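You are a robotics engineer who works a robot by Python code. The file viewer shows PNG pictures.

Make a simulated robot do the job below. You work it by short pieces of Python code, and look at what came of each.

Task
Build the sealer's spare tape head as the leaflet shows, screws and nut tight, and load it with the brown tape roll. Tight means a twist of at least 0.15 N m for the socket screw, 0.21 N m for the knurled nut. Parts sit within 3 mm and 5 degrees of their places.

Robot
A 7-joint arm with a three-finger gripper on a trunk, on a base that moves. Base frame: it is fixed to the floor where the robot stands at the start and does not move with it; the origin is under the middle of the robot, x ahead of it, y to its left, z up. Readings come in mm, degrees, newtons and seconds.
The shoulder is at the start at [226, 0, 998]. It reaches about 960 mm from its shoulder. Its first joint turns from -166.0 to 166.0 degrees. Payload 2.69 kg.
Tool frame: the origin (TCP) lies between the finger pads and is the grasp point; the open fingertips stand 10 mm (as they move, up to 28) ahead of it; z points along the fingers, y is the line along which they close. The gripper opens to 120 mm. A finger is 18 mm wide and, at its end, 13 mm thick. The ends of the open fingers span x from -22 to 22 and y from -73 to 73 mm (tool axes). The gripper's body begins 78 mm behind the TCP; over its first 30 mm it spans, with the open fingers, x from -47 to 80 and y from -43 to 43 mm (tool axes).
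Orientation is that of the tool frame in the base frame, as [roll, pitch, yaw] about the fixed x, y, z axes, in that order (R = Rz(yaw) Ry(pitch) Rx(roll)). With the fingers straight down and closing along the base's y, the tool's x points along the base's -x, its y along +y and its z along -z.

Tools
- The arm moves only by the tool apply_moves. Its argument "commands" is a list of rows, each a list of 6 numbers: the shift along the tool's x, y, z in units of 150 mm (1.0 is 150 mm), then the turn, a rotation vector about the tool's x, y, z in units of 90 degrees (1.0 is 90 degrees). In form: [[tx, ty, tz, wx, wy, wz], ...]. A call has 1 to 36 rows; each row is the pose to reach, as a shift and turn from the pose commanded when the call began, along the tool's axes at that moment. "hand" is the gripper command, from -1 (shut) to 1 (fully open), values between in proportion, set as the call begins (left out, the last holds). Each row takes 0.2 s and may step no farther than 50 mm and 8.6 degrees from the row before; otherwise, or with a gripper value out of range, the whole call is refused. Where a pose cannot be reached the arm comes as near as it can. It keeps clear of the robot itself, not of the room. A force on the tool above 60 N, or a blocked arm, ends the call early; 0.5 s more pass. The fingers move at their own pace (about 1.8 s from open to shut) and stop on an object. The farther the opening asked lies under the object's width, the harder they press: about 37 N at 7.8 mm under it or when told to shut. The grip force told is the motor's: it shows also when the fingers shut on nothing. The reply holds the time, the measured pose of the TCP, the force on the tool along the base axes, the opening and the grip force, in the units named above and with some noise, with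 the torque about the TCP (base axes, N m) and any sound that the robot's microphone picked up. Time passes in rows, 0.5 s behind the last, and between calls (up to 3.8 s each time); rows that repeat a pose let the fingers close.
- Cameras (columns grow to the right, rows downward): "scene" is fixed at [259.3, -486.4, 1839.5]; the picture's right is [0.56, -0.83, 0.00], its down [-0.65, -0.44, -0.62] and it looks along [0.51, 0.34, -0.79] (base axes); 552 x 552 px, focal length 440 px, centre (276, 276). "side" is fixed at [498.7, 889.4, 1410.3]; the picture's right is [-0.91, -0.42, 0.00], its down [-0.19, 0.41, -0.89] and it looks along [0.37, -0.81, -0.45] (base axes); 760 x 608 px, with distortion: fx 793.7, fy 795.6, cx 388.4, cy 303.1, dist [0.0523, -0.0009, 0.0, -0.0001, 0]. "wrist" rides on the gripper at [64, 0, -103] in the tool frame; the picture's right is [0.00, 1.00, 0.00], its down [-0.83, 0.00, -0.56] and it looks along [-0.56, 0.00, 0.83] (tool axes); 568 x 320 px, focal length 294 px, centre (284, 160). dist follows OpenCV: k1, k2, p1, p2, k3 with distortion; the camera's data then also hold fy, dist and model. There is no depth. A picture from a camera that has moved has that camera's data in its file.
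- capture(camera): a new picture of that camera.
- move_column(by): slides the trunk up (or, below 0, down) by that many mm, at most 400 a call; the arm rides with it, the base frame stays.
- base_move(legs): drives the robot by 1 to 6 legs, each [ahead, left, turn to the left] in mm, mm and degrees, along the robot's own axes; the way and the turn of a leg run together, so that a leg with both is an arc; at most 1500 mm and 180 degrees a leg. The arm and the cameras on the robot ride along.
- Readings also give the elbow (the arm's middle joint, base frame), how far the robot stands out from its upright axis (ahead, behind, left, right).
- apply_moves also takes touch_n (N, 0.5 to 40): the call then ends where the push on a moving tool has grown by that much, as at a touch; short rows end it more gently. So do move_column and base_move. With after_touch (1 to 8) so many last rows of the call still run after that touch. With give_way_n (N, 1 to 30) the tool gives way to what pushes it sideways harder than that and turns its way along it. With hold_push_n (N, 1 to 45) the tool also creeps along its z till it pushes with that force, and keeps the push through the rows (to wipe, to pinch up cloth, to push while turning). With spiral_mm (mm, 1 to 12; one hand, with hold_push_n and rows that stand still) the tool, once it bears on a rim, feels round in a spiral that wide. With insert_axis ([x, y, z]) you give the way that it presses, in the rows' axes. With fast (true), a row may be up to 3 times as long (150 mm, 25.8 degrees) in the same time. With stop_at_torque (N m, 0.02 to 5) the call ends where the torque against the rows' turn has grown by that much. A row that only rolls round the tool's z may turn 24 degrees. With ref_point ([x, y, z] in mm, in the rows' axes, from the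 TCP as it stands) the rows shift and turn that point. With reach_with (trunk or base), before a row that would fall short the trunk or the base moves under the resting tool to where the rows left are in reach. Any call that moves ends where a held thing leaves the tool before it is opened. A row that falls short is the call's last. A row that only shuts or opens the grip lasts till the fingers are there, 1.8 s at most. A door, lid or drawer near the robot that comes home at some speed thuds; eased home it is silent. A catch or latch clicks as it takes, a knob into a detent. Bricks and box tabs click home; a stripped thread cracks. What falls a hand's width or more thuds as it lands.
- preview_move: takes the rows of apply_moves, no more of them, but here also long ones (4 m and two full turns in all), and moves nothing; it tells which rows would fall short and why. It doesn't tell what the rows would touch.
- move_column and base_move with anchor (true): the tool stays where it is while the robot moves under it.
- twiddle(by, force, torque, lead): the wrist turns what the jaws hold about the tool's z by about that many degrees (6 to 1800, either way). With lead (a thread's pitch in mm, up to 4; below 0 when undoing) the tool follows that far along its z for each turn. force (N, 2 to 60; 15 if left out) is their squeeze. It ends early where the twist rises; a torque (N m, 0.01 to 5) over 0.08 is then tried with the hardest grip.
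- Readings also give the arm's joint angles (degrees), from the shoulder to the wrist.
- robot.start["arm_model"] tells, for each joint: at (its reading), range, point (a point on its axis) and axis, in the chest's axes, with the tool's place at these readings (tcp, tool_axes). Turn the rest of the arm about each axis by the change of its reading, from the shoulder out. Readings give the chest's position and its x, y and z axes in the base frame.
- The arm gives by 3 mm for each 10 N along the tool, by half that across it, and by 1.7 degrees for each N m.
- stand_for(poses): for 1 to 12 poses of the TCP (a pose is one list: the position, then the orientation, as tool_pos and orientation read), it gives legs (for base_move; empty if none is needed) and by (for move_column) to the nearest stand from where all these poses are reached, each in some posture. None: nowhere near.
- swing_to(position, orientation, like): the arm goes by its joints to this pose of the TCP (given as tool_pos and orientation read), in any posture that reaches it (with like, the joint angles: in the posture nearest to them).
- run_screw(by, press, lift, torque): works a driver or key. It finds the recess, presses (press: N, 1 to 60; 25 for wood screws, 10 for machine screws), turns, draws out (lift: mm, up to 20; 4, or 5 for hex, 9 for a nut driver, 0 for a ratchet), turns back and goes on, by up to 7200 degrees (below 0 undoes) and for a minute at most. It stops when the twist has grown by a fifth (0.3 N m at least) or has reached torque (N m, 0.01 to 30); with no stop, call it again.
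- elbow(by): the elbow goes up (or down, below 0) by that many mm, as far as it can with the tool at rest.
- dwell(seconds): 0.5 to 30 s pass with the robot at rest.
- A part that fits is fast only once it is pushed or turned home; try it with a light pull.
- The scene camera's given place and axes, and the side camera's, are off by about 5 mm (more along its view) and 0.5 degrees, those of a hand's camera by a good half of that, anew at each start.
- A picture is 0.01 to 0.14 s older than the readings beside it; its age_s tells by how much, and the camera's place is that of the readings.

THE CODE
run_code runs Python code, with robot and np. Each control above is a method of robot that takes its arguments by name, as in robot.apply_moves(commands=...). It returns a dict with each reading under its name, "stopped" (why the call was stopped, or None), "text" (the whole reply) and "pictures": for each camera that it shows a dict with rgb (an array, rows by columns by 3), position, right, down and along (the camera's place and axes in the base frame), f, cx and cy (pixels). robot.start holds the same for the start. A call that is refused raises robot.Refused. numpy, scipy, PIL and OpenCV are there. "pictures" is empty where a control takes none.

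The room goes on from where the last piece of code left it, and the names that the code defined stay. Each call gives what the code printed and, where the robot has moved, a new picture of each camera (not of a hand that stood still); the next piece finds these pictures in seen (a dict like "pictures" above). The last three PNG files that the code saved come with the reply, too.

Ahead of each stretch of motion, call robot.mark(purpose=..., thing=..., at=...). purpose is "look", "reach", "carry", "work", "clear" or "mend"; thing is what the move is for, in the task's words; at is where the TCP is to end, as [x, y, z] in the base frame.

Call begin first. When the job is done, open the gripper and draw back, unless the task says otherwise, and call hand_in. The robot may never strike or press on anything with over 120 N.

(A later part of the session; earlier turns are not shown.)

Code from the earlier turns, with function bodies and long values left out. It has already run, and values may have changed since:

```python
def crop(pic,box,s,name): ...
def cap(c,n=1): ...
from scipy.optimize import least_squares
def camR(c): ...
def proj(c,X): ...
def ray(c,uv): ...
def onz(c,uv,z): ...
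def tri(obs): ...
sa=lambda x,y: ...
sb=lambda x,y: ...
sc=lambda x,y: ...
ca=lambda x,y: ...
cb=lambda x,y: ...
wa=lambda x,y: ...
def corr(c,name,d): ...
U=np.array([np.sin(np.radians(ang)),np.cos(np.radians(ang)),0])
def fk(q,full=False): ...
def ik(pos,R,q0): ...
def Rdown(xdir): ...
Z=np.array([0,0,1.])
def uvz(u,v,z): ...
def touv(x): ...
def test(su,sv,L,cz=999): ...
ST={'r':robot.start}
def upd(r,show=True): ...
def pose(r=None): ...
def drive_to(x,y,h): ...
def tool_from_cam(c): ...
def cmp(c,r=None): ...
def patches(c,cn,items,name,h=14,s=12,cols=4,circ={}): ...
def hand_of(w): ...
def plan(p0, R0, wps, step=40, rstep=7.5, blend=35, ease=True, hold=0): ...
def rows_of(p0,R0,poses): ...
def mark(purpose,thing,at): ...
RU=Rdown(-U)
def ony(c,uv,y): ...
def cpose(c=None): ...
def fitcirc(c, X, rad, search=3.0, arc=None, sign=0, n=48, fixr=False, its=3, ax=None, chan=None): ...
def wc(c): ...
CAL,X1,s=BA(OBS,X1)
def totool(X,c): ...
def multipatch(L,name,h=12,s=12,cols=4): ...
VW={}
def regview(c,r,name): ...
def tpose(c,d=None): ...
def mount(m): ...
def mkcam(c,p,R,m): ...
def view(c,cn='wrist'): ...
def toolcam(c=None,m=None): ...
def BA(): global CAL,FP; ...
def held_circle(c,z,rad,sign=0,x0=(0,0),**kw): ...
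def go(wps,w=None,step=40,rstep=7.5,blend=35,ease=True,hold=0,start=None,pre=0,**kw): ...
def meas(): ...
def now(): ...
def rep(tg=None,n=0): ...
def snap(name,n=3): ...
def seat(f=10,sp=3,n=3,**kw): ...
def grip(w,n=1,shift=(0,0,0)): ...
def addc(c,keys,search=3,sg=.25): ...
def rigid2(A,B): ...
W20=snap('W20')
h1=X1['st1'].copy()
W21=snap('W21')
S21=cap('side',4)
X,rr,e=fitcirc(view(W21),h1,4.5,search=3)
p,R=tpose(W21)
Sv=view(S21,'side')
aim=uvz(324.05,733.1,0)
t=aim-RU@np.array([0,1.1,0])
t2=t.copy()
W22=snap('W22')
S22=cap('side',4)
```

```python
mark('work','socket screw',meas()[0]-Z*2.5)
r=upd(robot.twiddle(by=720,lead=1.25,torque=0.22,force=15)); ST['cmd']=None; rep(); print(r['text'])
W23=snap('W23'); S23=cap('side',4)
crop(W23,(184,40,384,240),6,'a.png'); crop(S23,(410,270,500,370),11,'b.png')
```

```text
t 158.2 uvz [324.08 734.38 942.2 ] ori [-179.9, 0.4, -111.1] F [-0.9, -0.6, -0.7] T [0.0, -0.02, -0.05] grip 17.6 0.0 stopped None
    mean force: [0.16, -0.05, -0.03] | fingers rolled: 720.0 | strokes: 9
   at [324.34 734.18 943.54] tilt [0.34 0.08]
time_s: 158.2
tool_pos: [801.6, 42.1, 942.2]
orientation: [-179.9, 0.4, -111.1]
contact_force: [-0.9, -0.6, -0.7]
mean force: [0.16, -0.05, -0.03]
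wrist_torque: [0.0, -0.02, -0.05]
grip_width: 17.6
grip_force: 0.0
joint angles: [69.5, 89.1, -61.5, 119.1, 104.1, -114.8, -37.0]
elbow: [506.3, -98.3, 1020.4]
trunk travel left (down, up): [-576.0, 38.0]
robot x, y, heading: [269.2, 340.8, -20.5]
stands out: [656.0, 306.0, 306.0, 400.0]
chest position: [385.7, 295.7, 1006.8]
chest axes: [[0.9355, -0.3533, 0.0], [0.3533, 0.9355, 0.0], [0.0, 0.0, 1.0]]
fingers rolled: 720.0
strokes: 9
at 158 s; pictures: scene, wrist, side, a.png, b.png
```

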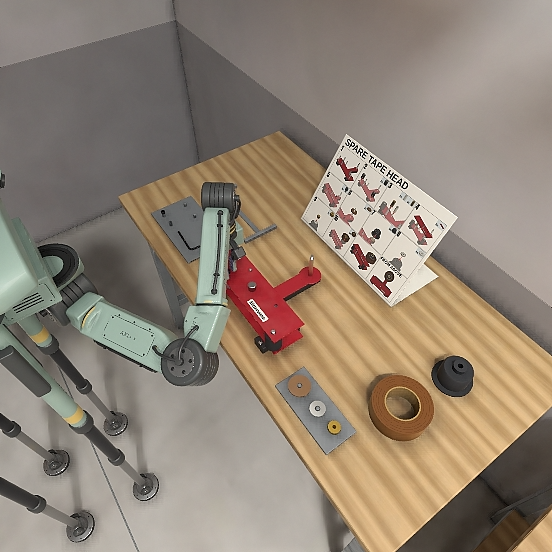

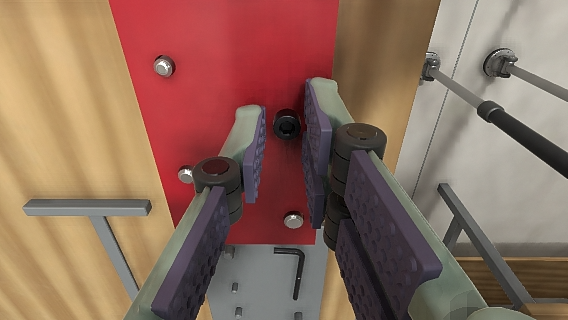

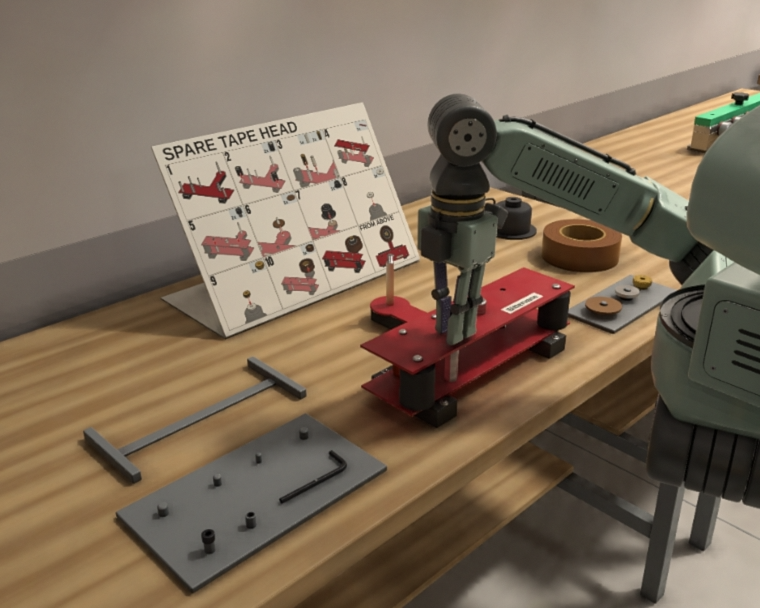

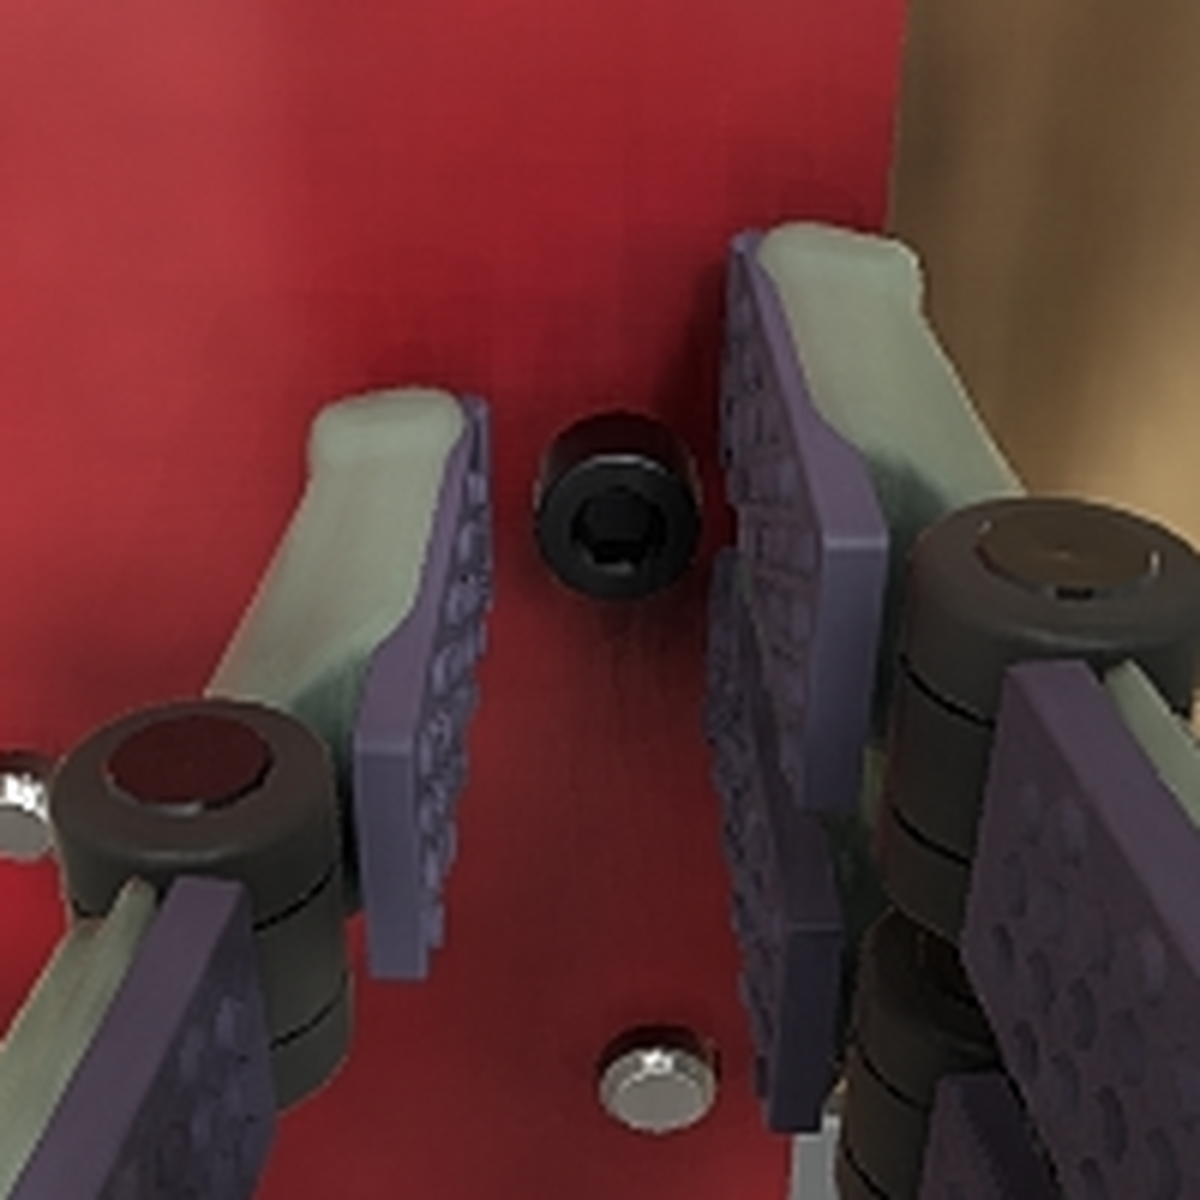

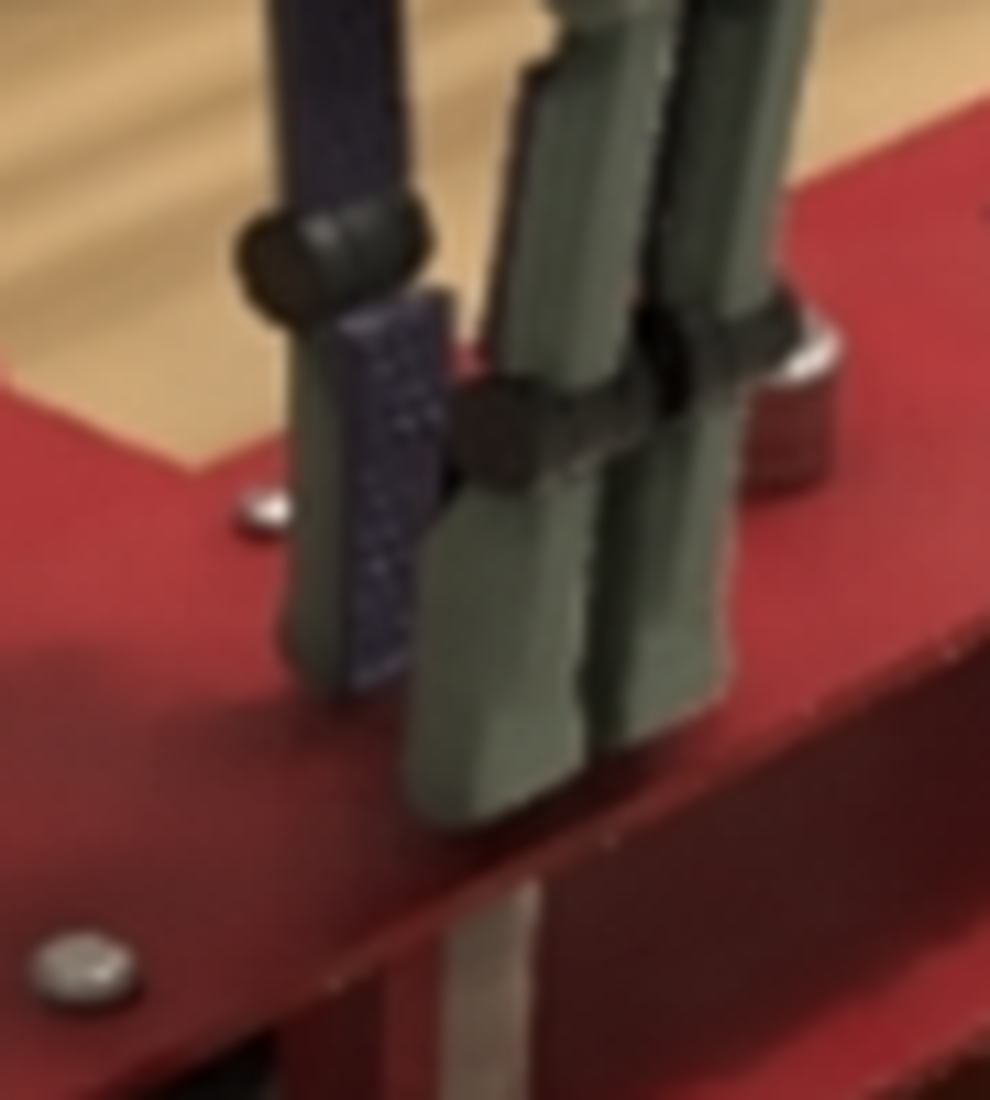

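```python
def pnp(c,obs,show=True):
    # obs: list of (X,uv,sigma); refines this view's pose only
    v=VW[id(c)]
    def f(d):
        cc=mkcam(c,*tpose(c,d),CAL['wrist'])
        return np.r_[np.concatenate([(proj(cc,X)-np.array(uv))/s for X,uv,s in obs]),d/np.array([.7,.7,.7,.08,.08,.08])]
    s=least_squares(f,np.zeros(6),loss='soft_l1',f_scale=2); v['d']=s.x
    if show: print('pnp',touv(tpose(c)[0]),'d',s.x,'res',s.fun[:-6])
    return tpose(c)
multipatch([(W23,'wrist',k,c_) for k,c_ in [('pinW',[2.2]),('pinBr',[3]),('pinA',[3.7]),(X1['st1']+Z*14.5,[3,6.3])]],'a.png',h=16,s=11)
held_circle(W23,22.1,6.3,1,(0,1),arc=(100,260),search=2)
```

```text
0 pinW [161.4   68.71] cross at [180. 173.]
1 pinBr [185.76 177.45] cross at [525. 181.]
2 pinA [293.12 222.77] cross at [881. 173.]
3  [286.16 127.88] cross at [1234.  175.]
held circle [-0.41  1.18 22.1 ] 6.43 0.1
at 158 s; pictures: a.png
```

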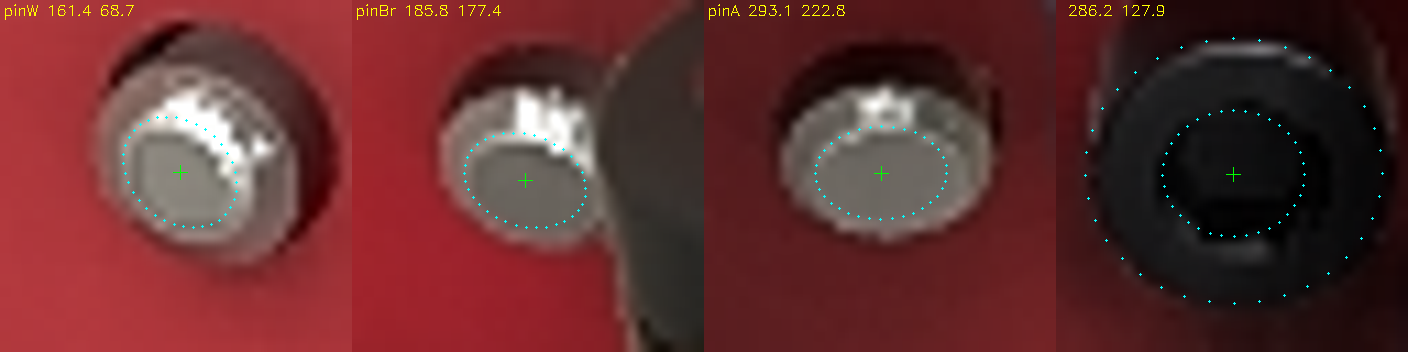

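```python
mark('work','socket screw',meas()[0]-Z*3)
r=upd(robot.twiddle(by=1170,lead=1.25,torque=0.25,force=15)); ST['cmd']=None; rep(); print(r['text'])
W24=snap('W24'); S24=cap('side',4)
crop(W24,(184,40,384,240),6,'a.png'); crop(S24,(410,270,500,370),11,'b.png')
multipatch([(W24,'wrist',k,c_) for k,c_ in [('pinW',[2.2]),('pinBr',[3]),('pinA',[3.7]),(X1['st1']+Z*11.5,[3,6.3])]],'c.png',h=16,s=11)
```

```text
t 220.3 uvz [322.66 733.74 940.8 ] ori [179.9, -0.3, 123.0] F [-0.9, -0.7, -0.1] T [-0.01, -0.02, 0.01] grip 17.6 0.1 stopped the twist at the wrist rose to the torque asked for
    mean force: [-0.23, -0.02, 0.26] | fingers rolled: 1047.0 | strokes: 8 | stopped: the twist at the wrist rose to the torque asked for
   at [323.76 732.77 940.28] tilt [ 0.37 -0.2 ]
time_s: 220.3
tool_pos: [800.5, 41.0, 940.8]
orientation: [179.9, -0.3, 123.0]
contact_force: [-0.9, -0.7, -0.1]
mean force: [-0.23, -0.02, 0.26]
wrist_torque: [-0.01, -0.02, 0.01]
grip_width: 17.6
grip_force: 0.1
joint angles: [72.4, 93.9, -65.1, 119.5, 106.7, -109.2, 87.1]
elbow: [494.7, -101.1, 1045.9]
trunk travel left (down, up): [-584.0, 29.0]
robot x, y, heading: [269.2, 340.8, -20.5]
stands out: [655.0, 306.0, 306.0, 401.0]
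chest position: [385.7, 295.7, 1006.8]
chest axes: [[0.9355, -0.3533, 0.0], [0.3533, 0.9355, 0.0], [0.0, 0.0, 1.0]]
fingers rolled: 1047.0
strokes: 8
stopped: the twist at the wrist rose to the torque asked for
0 pinW [305.25 215.08] cross at [179. 177.]
1 pinBr [401.25 166.76] cross at [531. 173.]
2 pinA [423.81  22.53] cross at [878. 171.]
3  [286.2  128.95] cross at [1234.  175.]
at 220 s; pictures: scene, wrist, side, a.png, b.png, c.png
```

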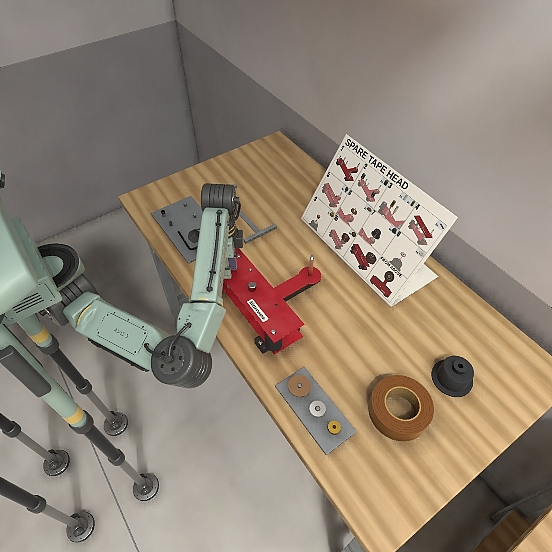

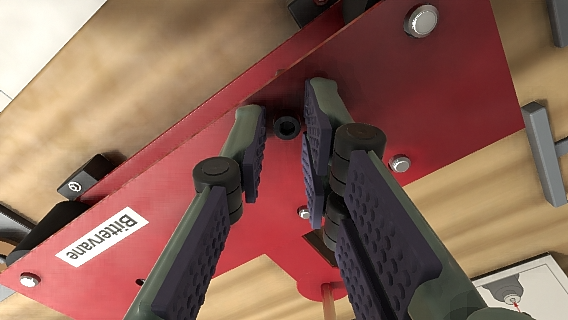

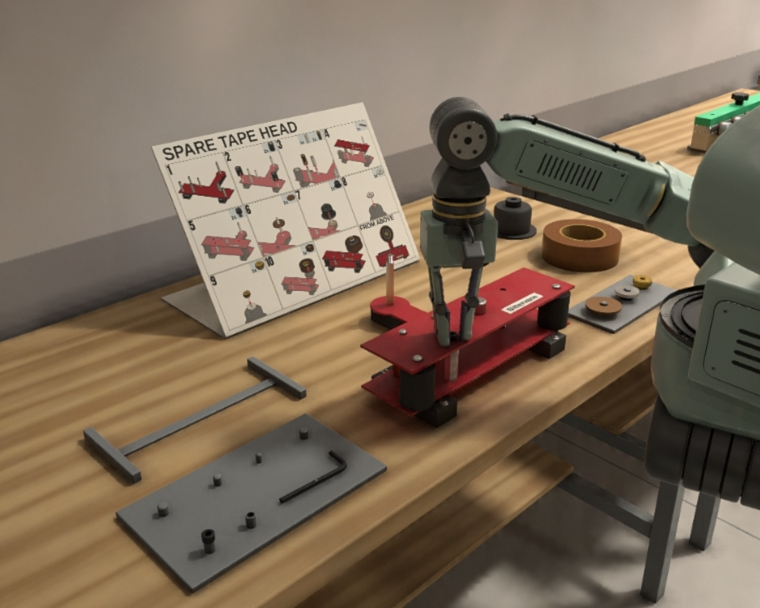

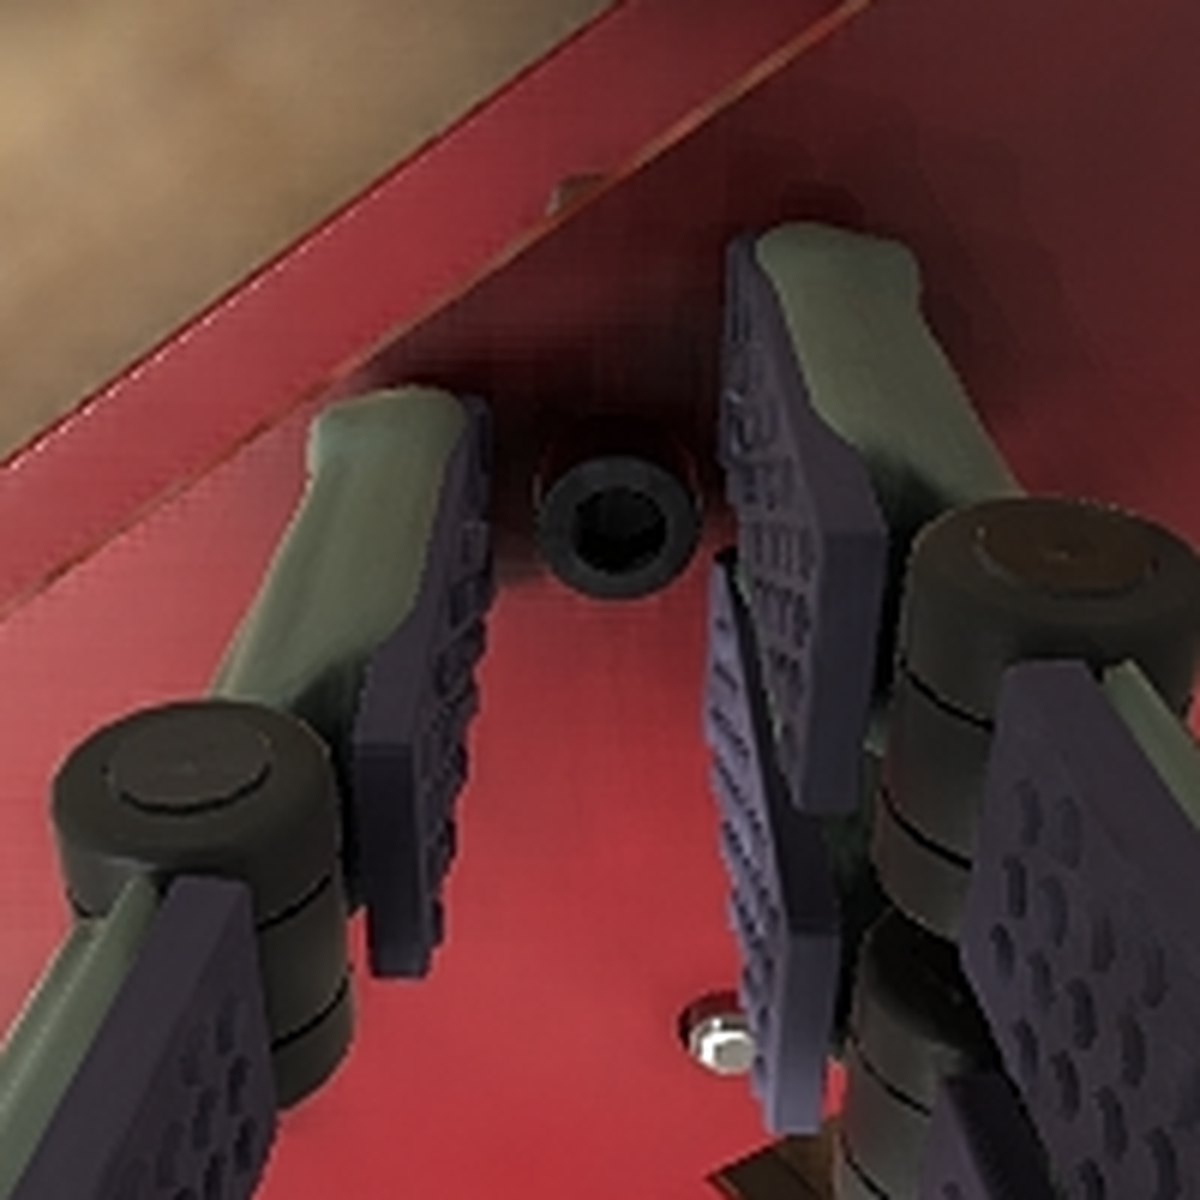

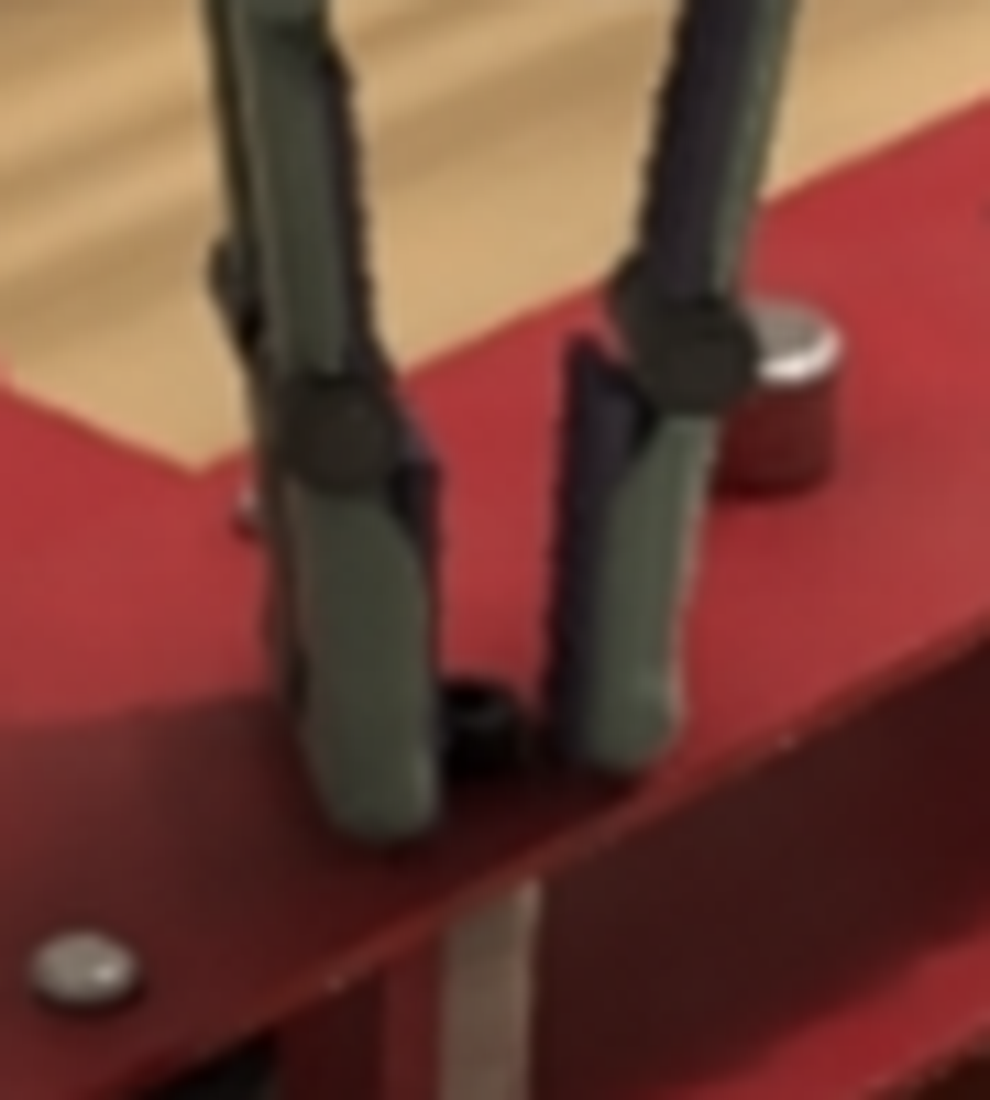

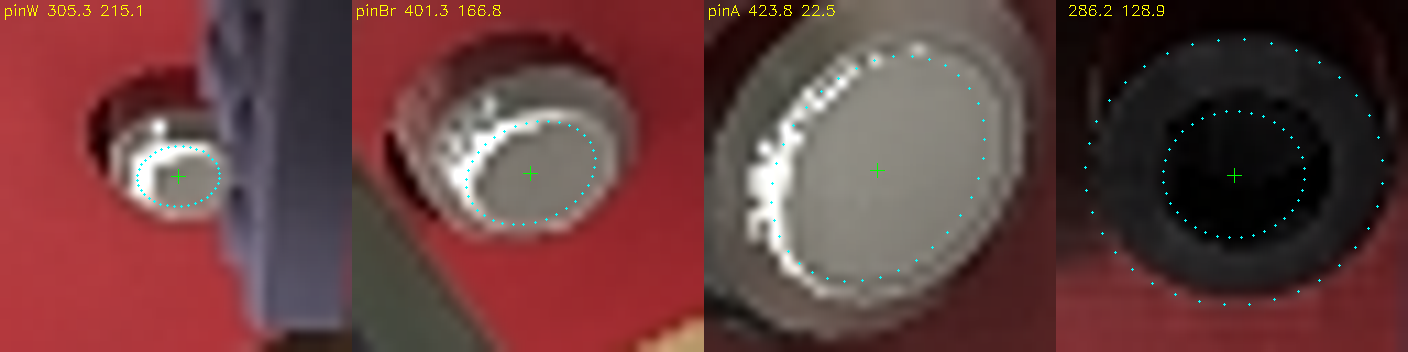

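```python
p,R=pnp(W24,[(X1['pinW'],(305.7,215.4),.4),(X1['pinBr'],(401.9,166.9),.4),(X1['pinA'],(424.9,22.4),.4)])
R2=Rdown(R[:,0])
up=p+Z*26+U*5
mark('clear','socket screw',up)
r=go([(p+Z*18,R2),(up,R2)],w=26,blend=6,start=(p,R))
gS=X1['scr1']-R2@np.array([0,1.1,0]); gS[2]+=21.7
mark('reach','second socket screw',gS)
r=go([(np.r_[gS[:2],966],R2),(gS,R2)],blend=45,step=45)
W25=snap('W25'); S25=cap('side',4)
X1['pegA']=uvz(713.6,793.5,838)
multipatch([(W25,'wrist',k,c_) for k,c_ in [('scr1',[3,6.4]),(X1['scr2']-Z*8,[4,5.5]),('tray3',[]),('tray1',[])]],'c.png',h=20,s=9,cols=4)
```

```text
pnp [323.5  732.69 939.99] d [-0.16 -0.22 -0.29 -0.    0.    0.01] res [ 0.03 -0.2   0.15  0.1  -0.21  0.03]
t 221.3 uvz [328.68 733.27 965.4 ] ori [179.9, 0.1, 123.1] F [0.4, -0.1, 0.2] T [0.01, 0.0, 0.01] grip 25.4 0.1 stopped None
    joints allow a turn about the tool's z of: [70.0, -260.0]
   rows 3 at [329.37 732.95 965.55] err [ 0.87  0.26 -0.44] [-0.22  0.03 -0.03] q [74.3, 103.2, -66.5, 117.8, 113.0, -103.5, 85.2]
t 224.3 uvz [708.03 714.72 870.5 ] ori [-180.0, 0.2, 123.1] F [-0.4, 0.1, 0.2] T [0.0, 0.01, -0.01] grip 25.4 0.0 stopped None
    joints allow a turn about the tool's z of: [50.0, -300.0]
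   rows 13 at [708.77 714.46 871.13] err [ 1.23  1.65 -1.86] [-0.26 -0.12 -0.05] q [16.7, 104.3, -85.2, 109.1, 104.9, -89.9, 129.2]
0 scr1 [282.59 128.39] cross at [176. 183.]
1  [207.66 169.37] cross at [537. 183.]
2 tray3 [169.72 325.3 ] cross at [898. 183.]
3 tray1 [316.31   7.4 ] cross at [1263.  184.]
at 224 s; pictures: scene, wrist, side, c.png
```

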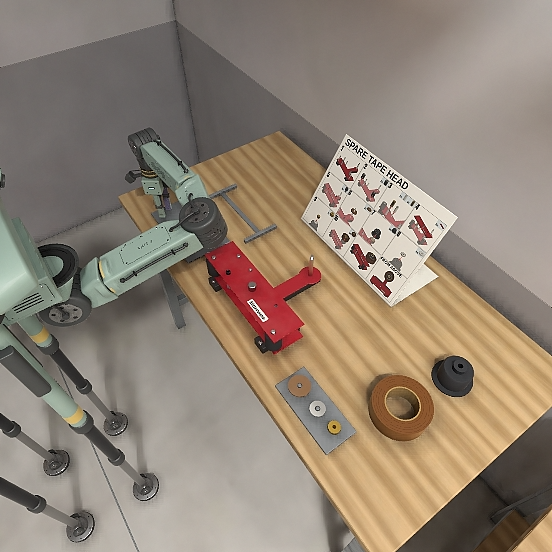

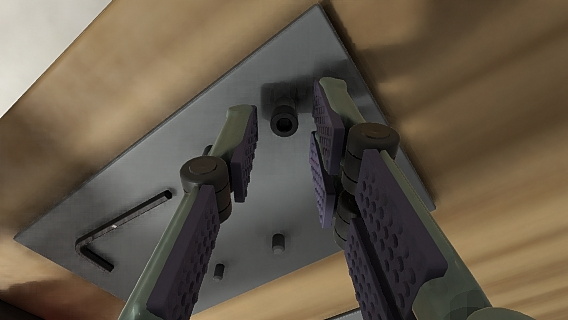

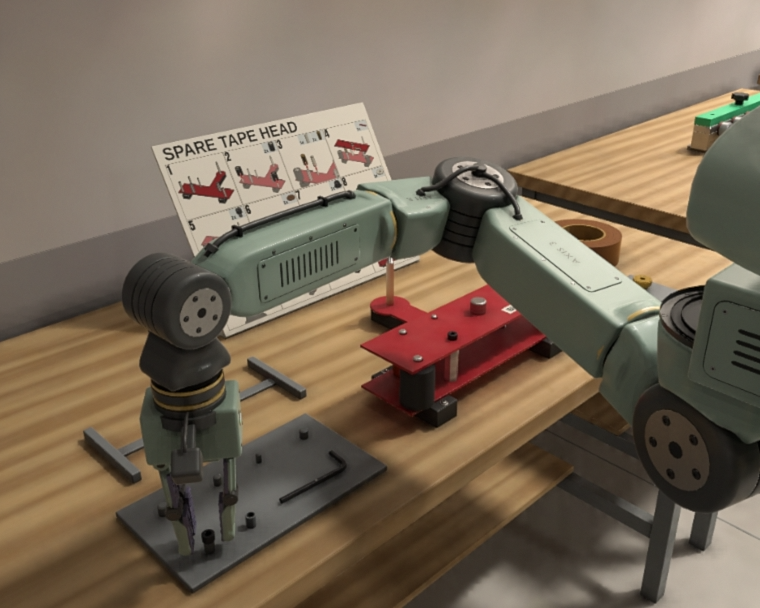

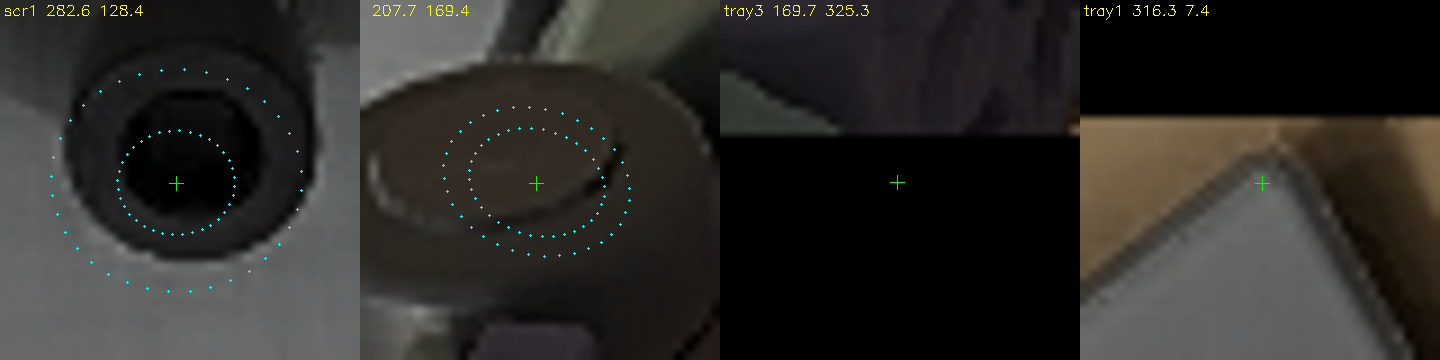

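```python
X1['tray4']=X1['tray1']+X1['tray3']-X1['tray2']
multipatch([(W25,'wrist',k,[]) for k in ['tray2','tray4','tray1']],'c.png',h=12,s=14,cols=3)
p,R=pnp(W25,[(X1['scr1'],(284.25,124.95),.3),(X1['tray1'],(317.4,5.1),.6)])
print((X1['scr1']-p)@R)
crop(S25,(165,480,255,570),11,'b.png'); Sv=view(S25,'side')
for P_ in [(9,-13,26),(9,-26,26),(22,13,26),(22,26,26)]: print(P_,(proj(Sv,p+R@np.array(P_))-[165,480])*11)
print((proj(Sv,X1['scr1'])-[165,480])*11)
```

```text
0 tray2 [ 13.3  240.15] cross at [172. 170.]
1 tray4 [435.23 209.52] cross at [507. 161.]
2 tray1 [316.31   7.4 ] cross at [844. 174.]
pnp [707.68 714.77 872.63] d [-0.1  -1.13  1.5   0.    0.   -0.01] res [-0.44  0.7   0.53 -0.68]
[ 1.6  -0.19 21.33]
(9, -13, 26) [625.07 667.14]
(9, -26, 26) [773.19 650.89]
(22, 13, 26) [315.42 807.15]
(22, 26, 26) [162.43 824.45]
[477.99 584.19]
at 224 s; pictures: c.png, b.png
```

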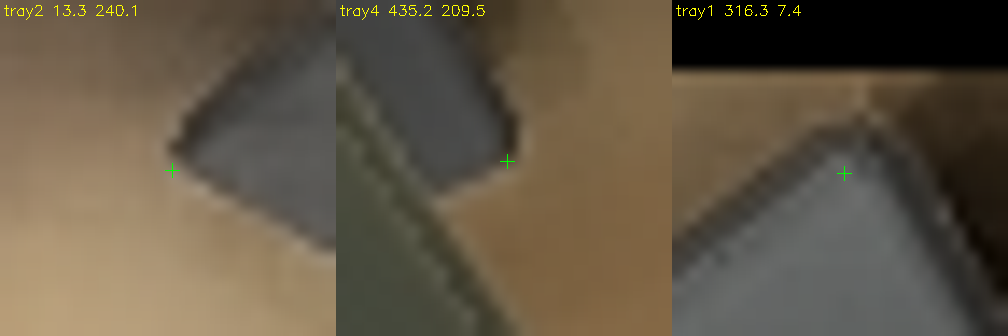

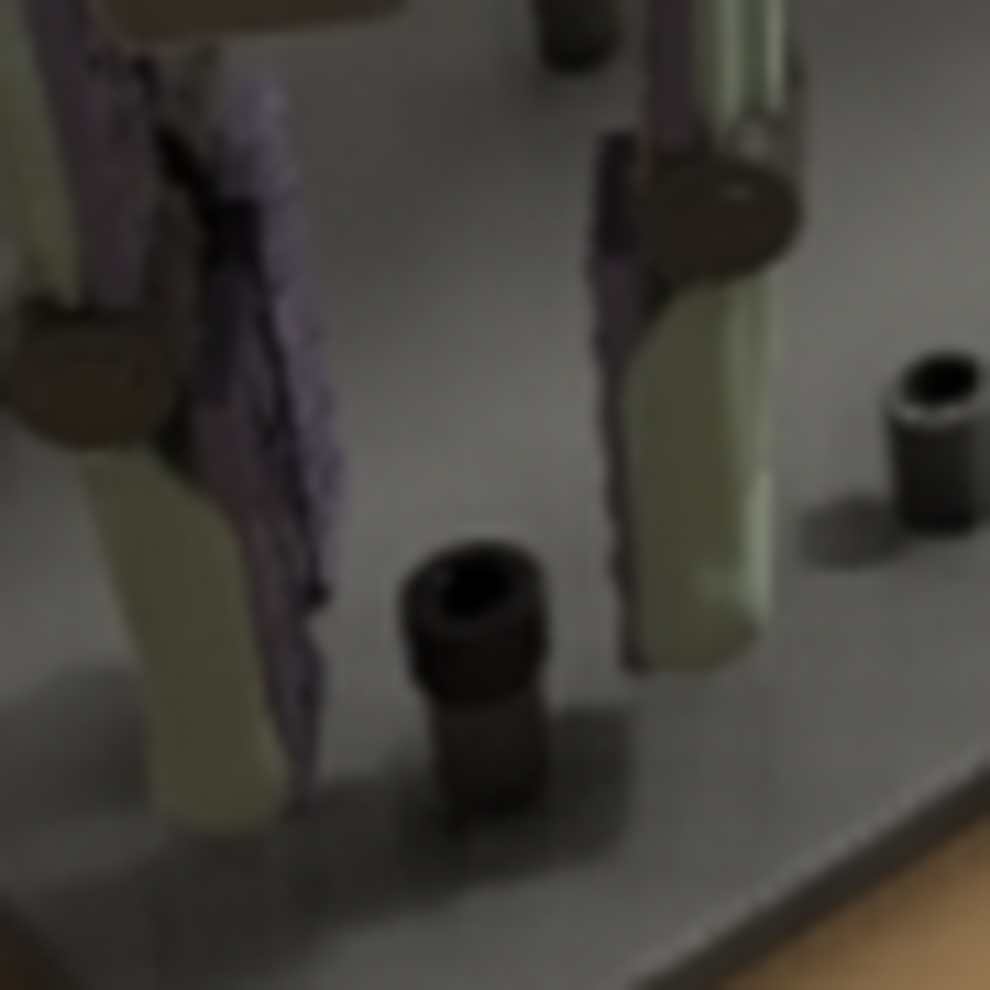

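```python
ST['cmd']=(p,R)
r=grip(0,n=3,shift=(1.5,-1.2,0))
p,R=now()
h2=X1['st2'].copy(); h2[2]=910.8
mark('carry','second socket screw',h2+Z*36)
th=h2-R2@np.array([0,1.1,0])
r=go([(p+Z*25,R),(p+Z*115-U*15,R2),(th+Z*76+U*25,R2),(th+Z*57,R2)],blend=30)
W26=snap('W26'); S26=cap('side',4)
Hs=held_circle(W26,21.6,6.3,1,(0,1),arc=(110,250),search=2,fixr=True)
X,rr,e=fitcirc(view(W26),h2,4.5,search=4); print(touv(X),rr,e,proj(view(W26),X))
crop(W26,(184,40,384,240),6,'a.png'); crop(S26,(460,220,550,320),11,'b.png')
multipatch([(W26,'wrist',k,c_) for k,c_ in [('pinB',[3.7]),('spin',[]),(h2,[4.5])]],'c.png',h=16,s=11,cols=3)
```

```text
t 225.0 uvz [707.39 713.04 872.3 ] ori [179.9, 0.2, 123.1] F [-0.9, -0.3, -0.2] T [0.02, 0.0, 0.0] grip 11.3 16.0 stopped None
    mean force: [-0.03, -0.19, 0.55] | joints allow a turn about the tool's z of: [50.0, -300.0]
   at [707.97 712.88 872.42] tilt [-0.07  0.23]
t 229.3 uvz [162.97 776.33 966.6 ] ori [-179.9, 0.1, 123.1] F [0.0, -0.4, -0.4] T [0.0, -0.04, 0.02] grip 10.6 37.0 stopped None
    joints allow a turn about the tool's z of: [80.0, -230.0]
   rows 19 at [163.39 775.83 966.93] err [-0.35 -1.98 -0.87] [-0.03 -0.12 -0.04] q [82.0, 104.5, -73.7, 97.9, 106.9, -103.6, 56.2]
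held circle [-0.15  1.19 21.6 ] 6.3 0.05
[164.28 778.03 910.8 ] 4.5019310452863275 0.07800592407651825 [288.04 101.34]
0 pinB [146.37  94.17] cross at [180. 178.]
1 spin [504.24 248.24] cross at [531. 179.]
2  [288.98 101.6 ] cross at [880. 172.]
at 229 s; pictures: scene, wrist, side, a.png, b.png, c.png
```

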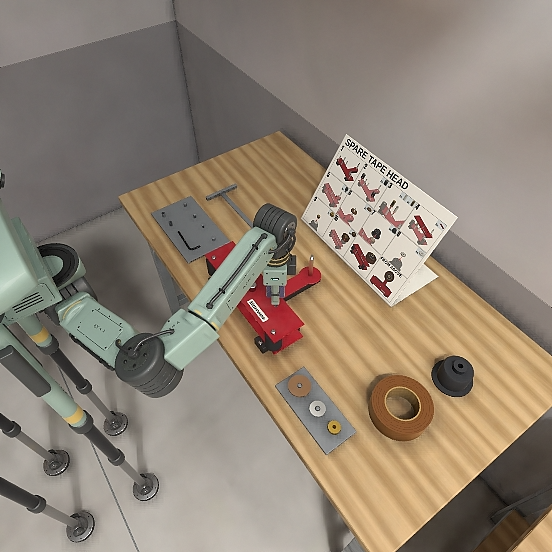

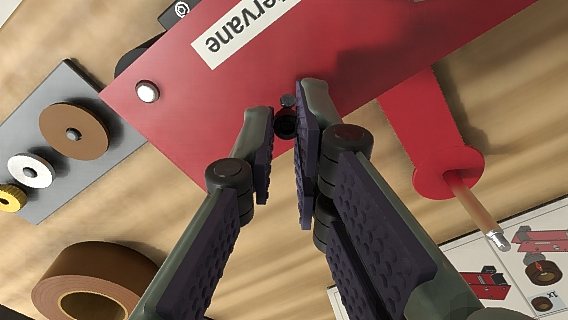

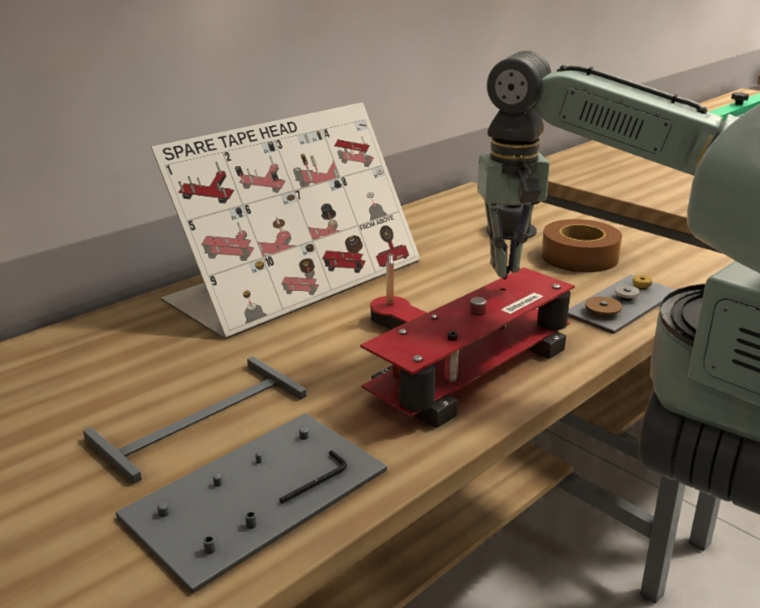

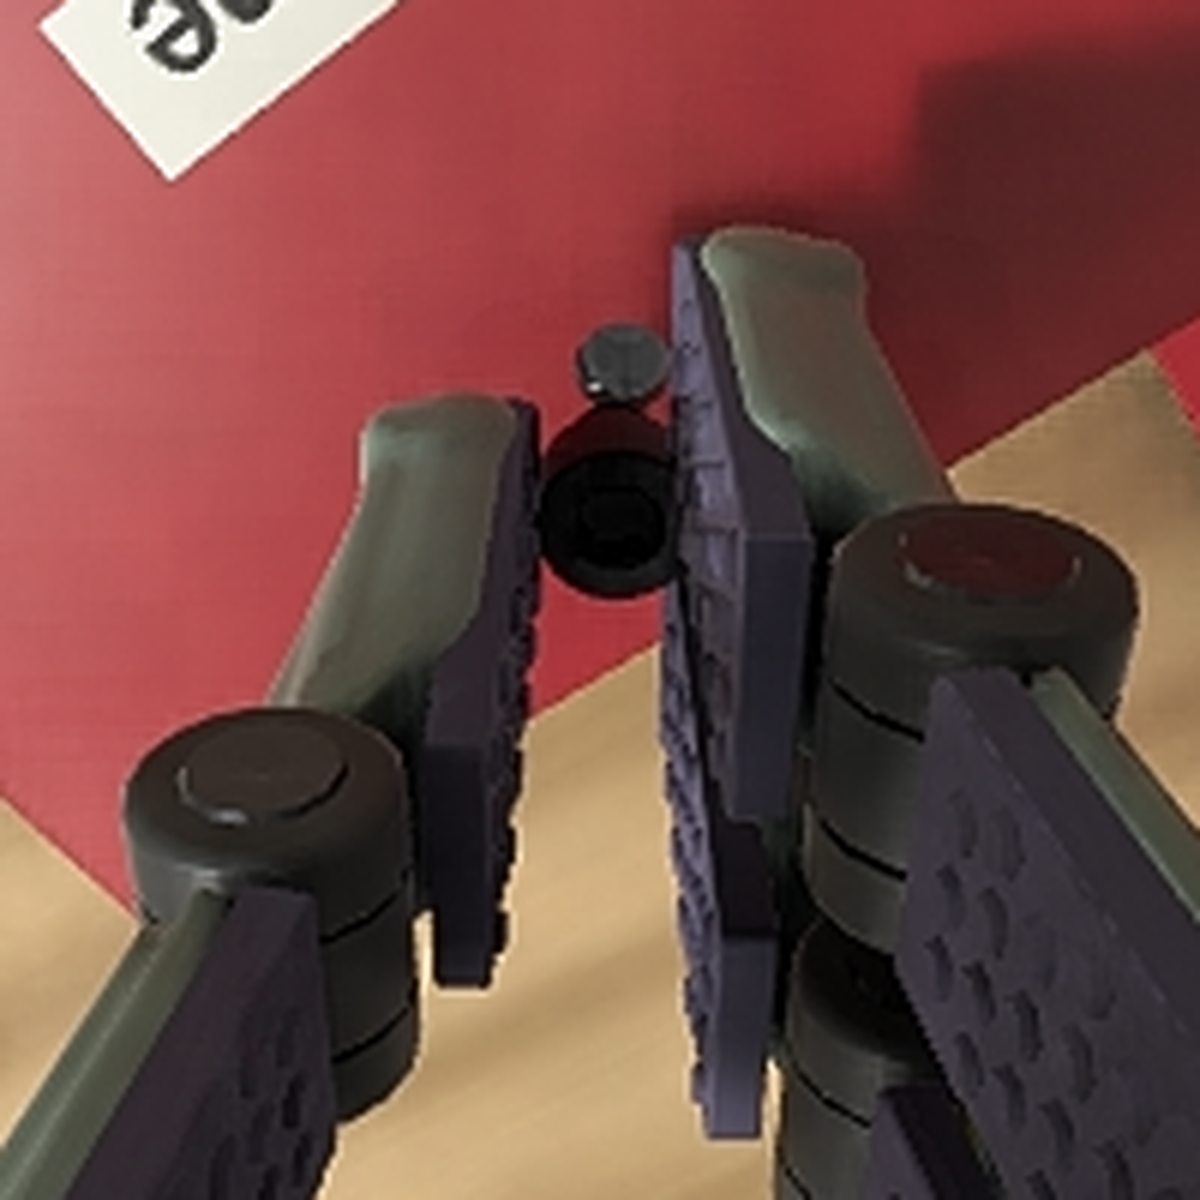

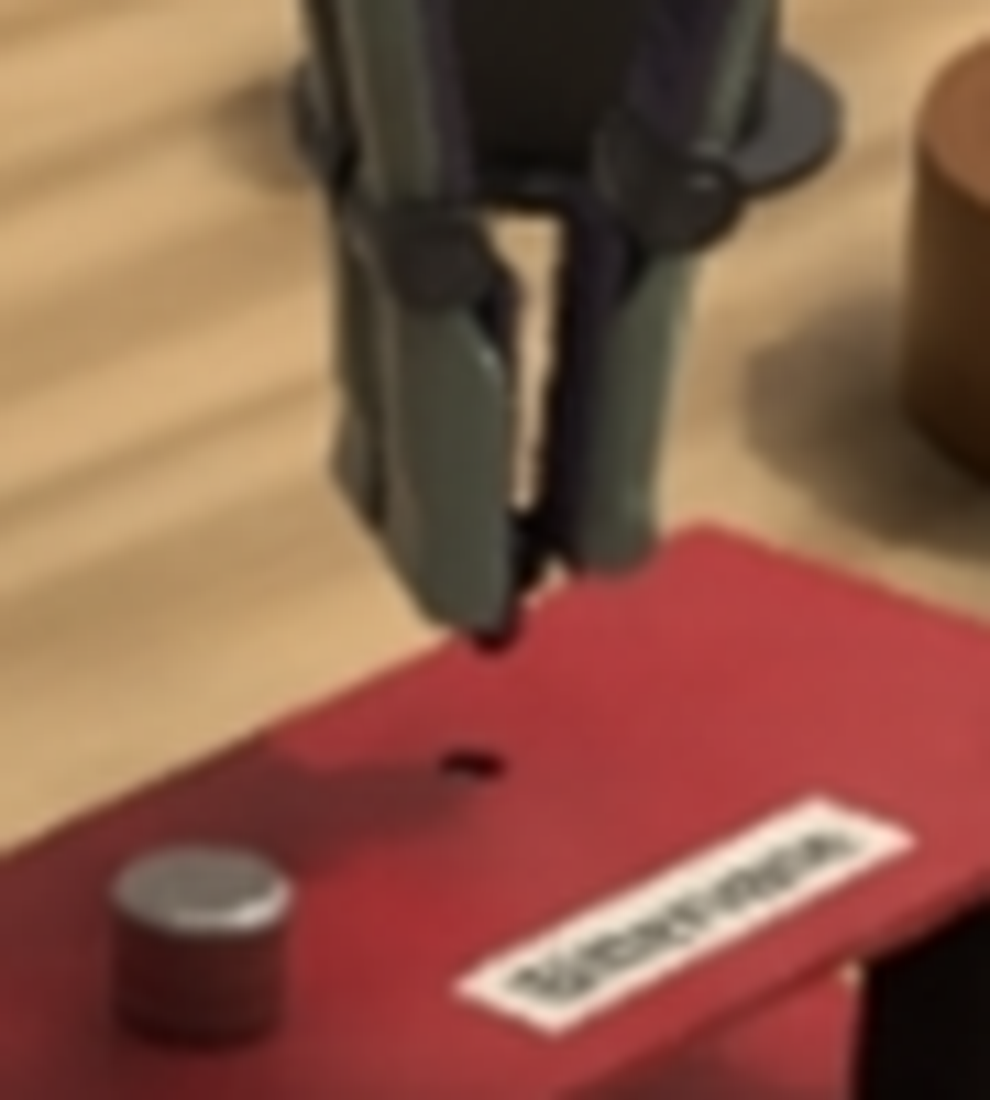

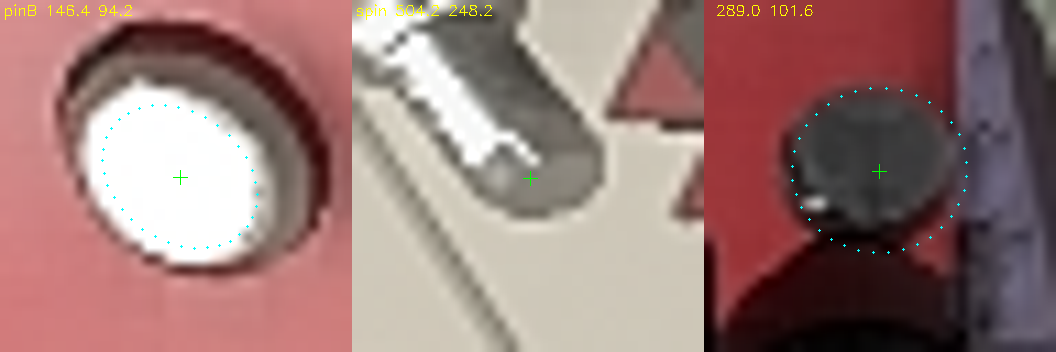

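```python
ST['cmd']=tpose(W26)
t=X+(X1['st2']-X)*0.2-R2@np.array([0,1.15,0]); t[2]=954.0
t2=t.copy(); t2[2]=942.5
r=go([(t,R2),(t2,R2)],step=2.5,ease=False,blend=1,touch_n=5)
W27=snap('W27'); S27=cap('side',4)
crop(W27,(184,40,384,240),6,'a.png')
held_circle(W27,21.6,6.3,1,(0,1),arc=(110,250),search=2,fixr=True)
```

```text
t 232.1 uvz [162.4  778.48 945.6 ] ori [-180.0, 0.0, 123.1] F [-0.2, -0.2, 0.6] T [0.03, -0.01, 0.0] grip 10.6 36.6 stopped stopped in row 10: the force on the tool changed by as much as was asked; the commanded pose now lies on the row's line, as far along as the tool got
    joints allow a turn about the tool's z of: [100.0, -230.0] | stopped in row 10: the force on the tool changed by as much as was asked; the commanded pose now lies on the row's line, as far along as the tool got
   rows 10 at [163.6  777.85 945.78] err [0.18 0.41 3.28] [0.03 0.03 0.  ] q [82.1, 103.3, -75.6, 99.1, 105.6, -101.7, 56.5]
held circle [-0.05  1.2  21.6 ] 6.3 0.09
at 232 s; pictures: scene, wrist, side, a.png
```

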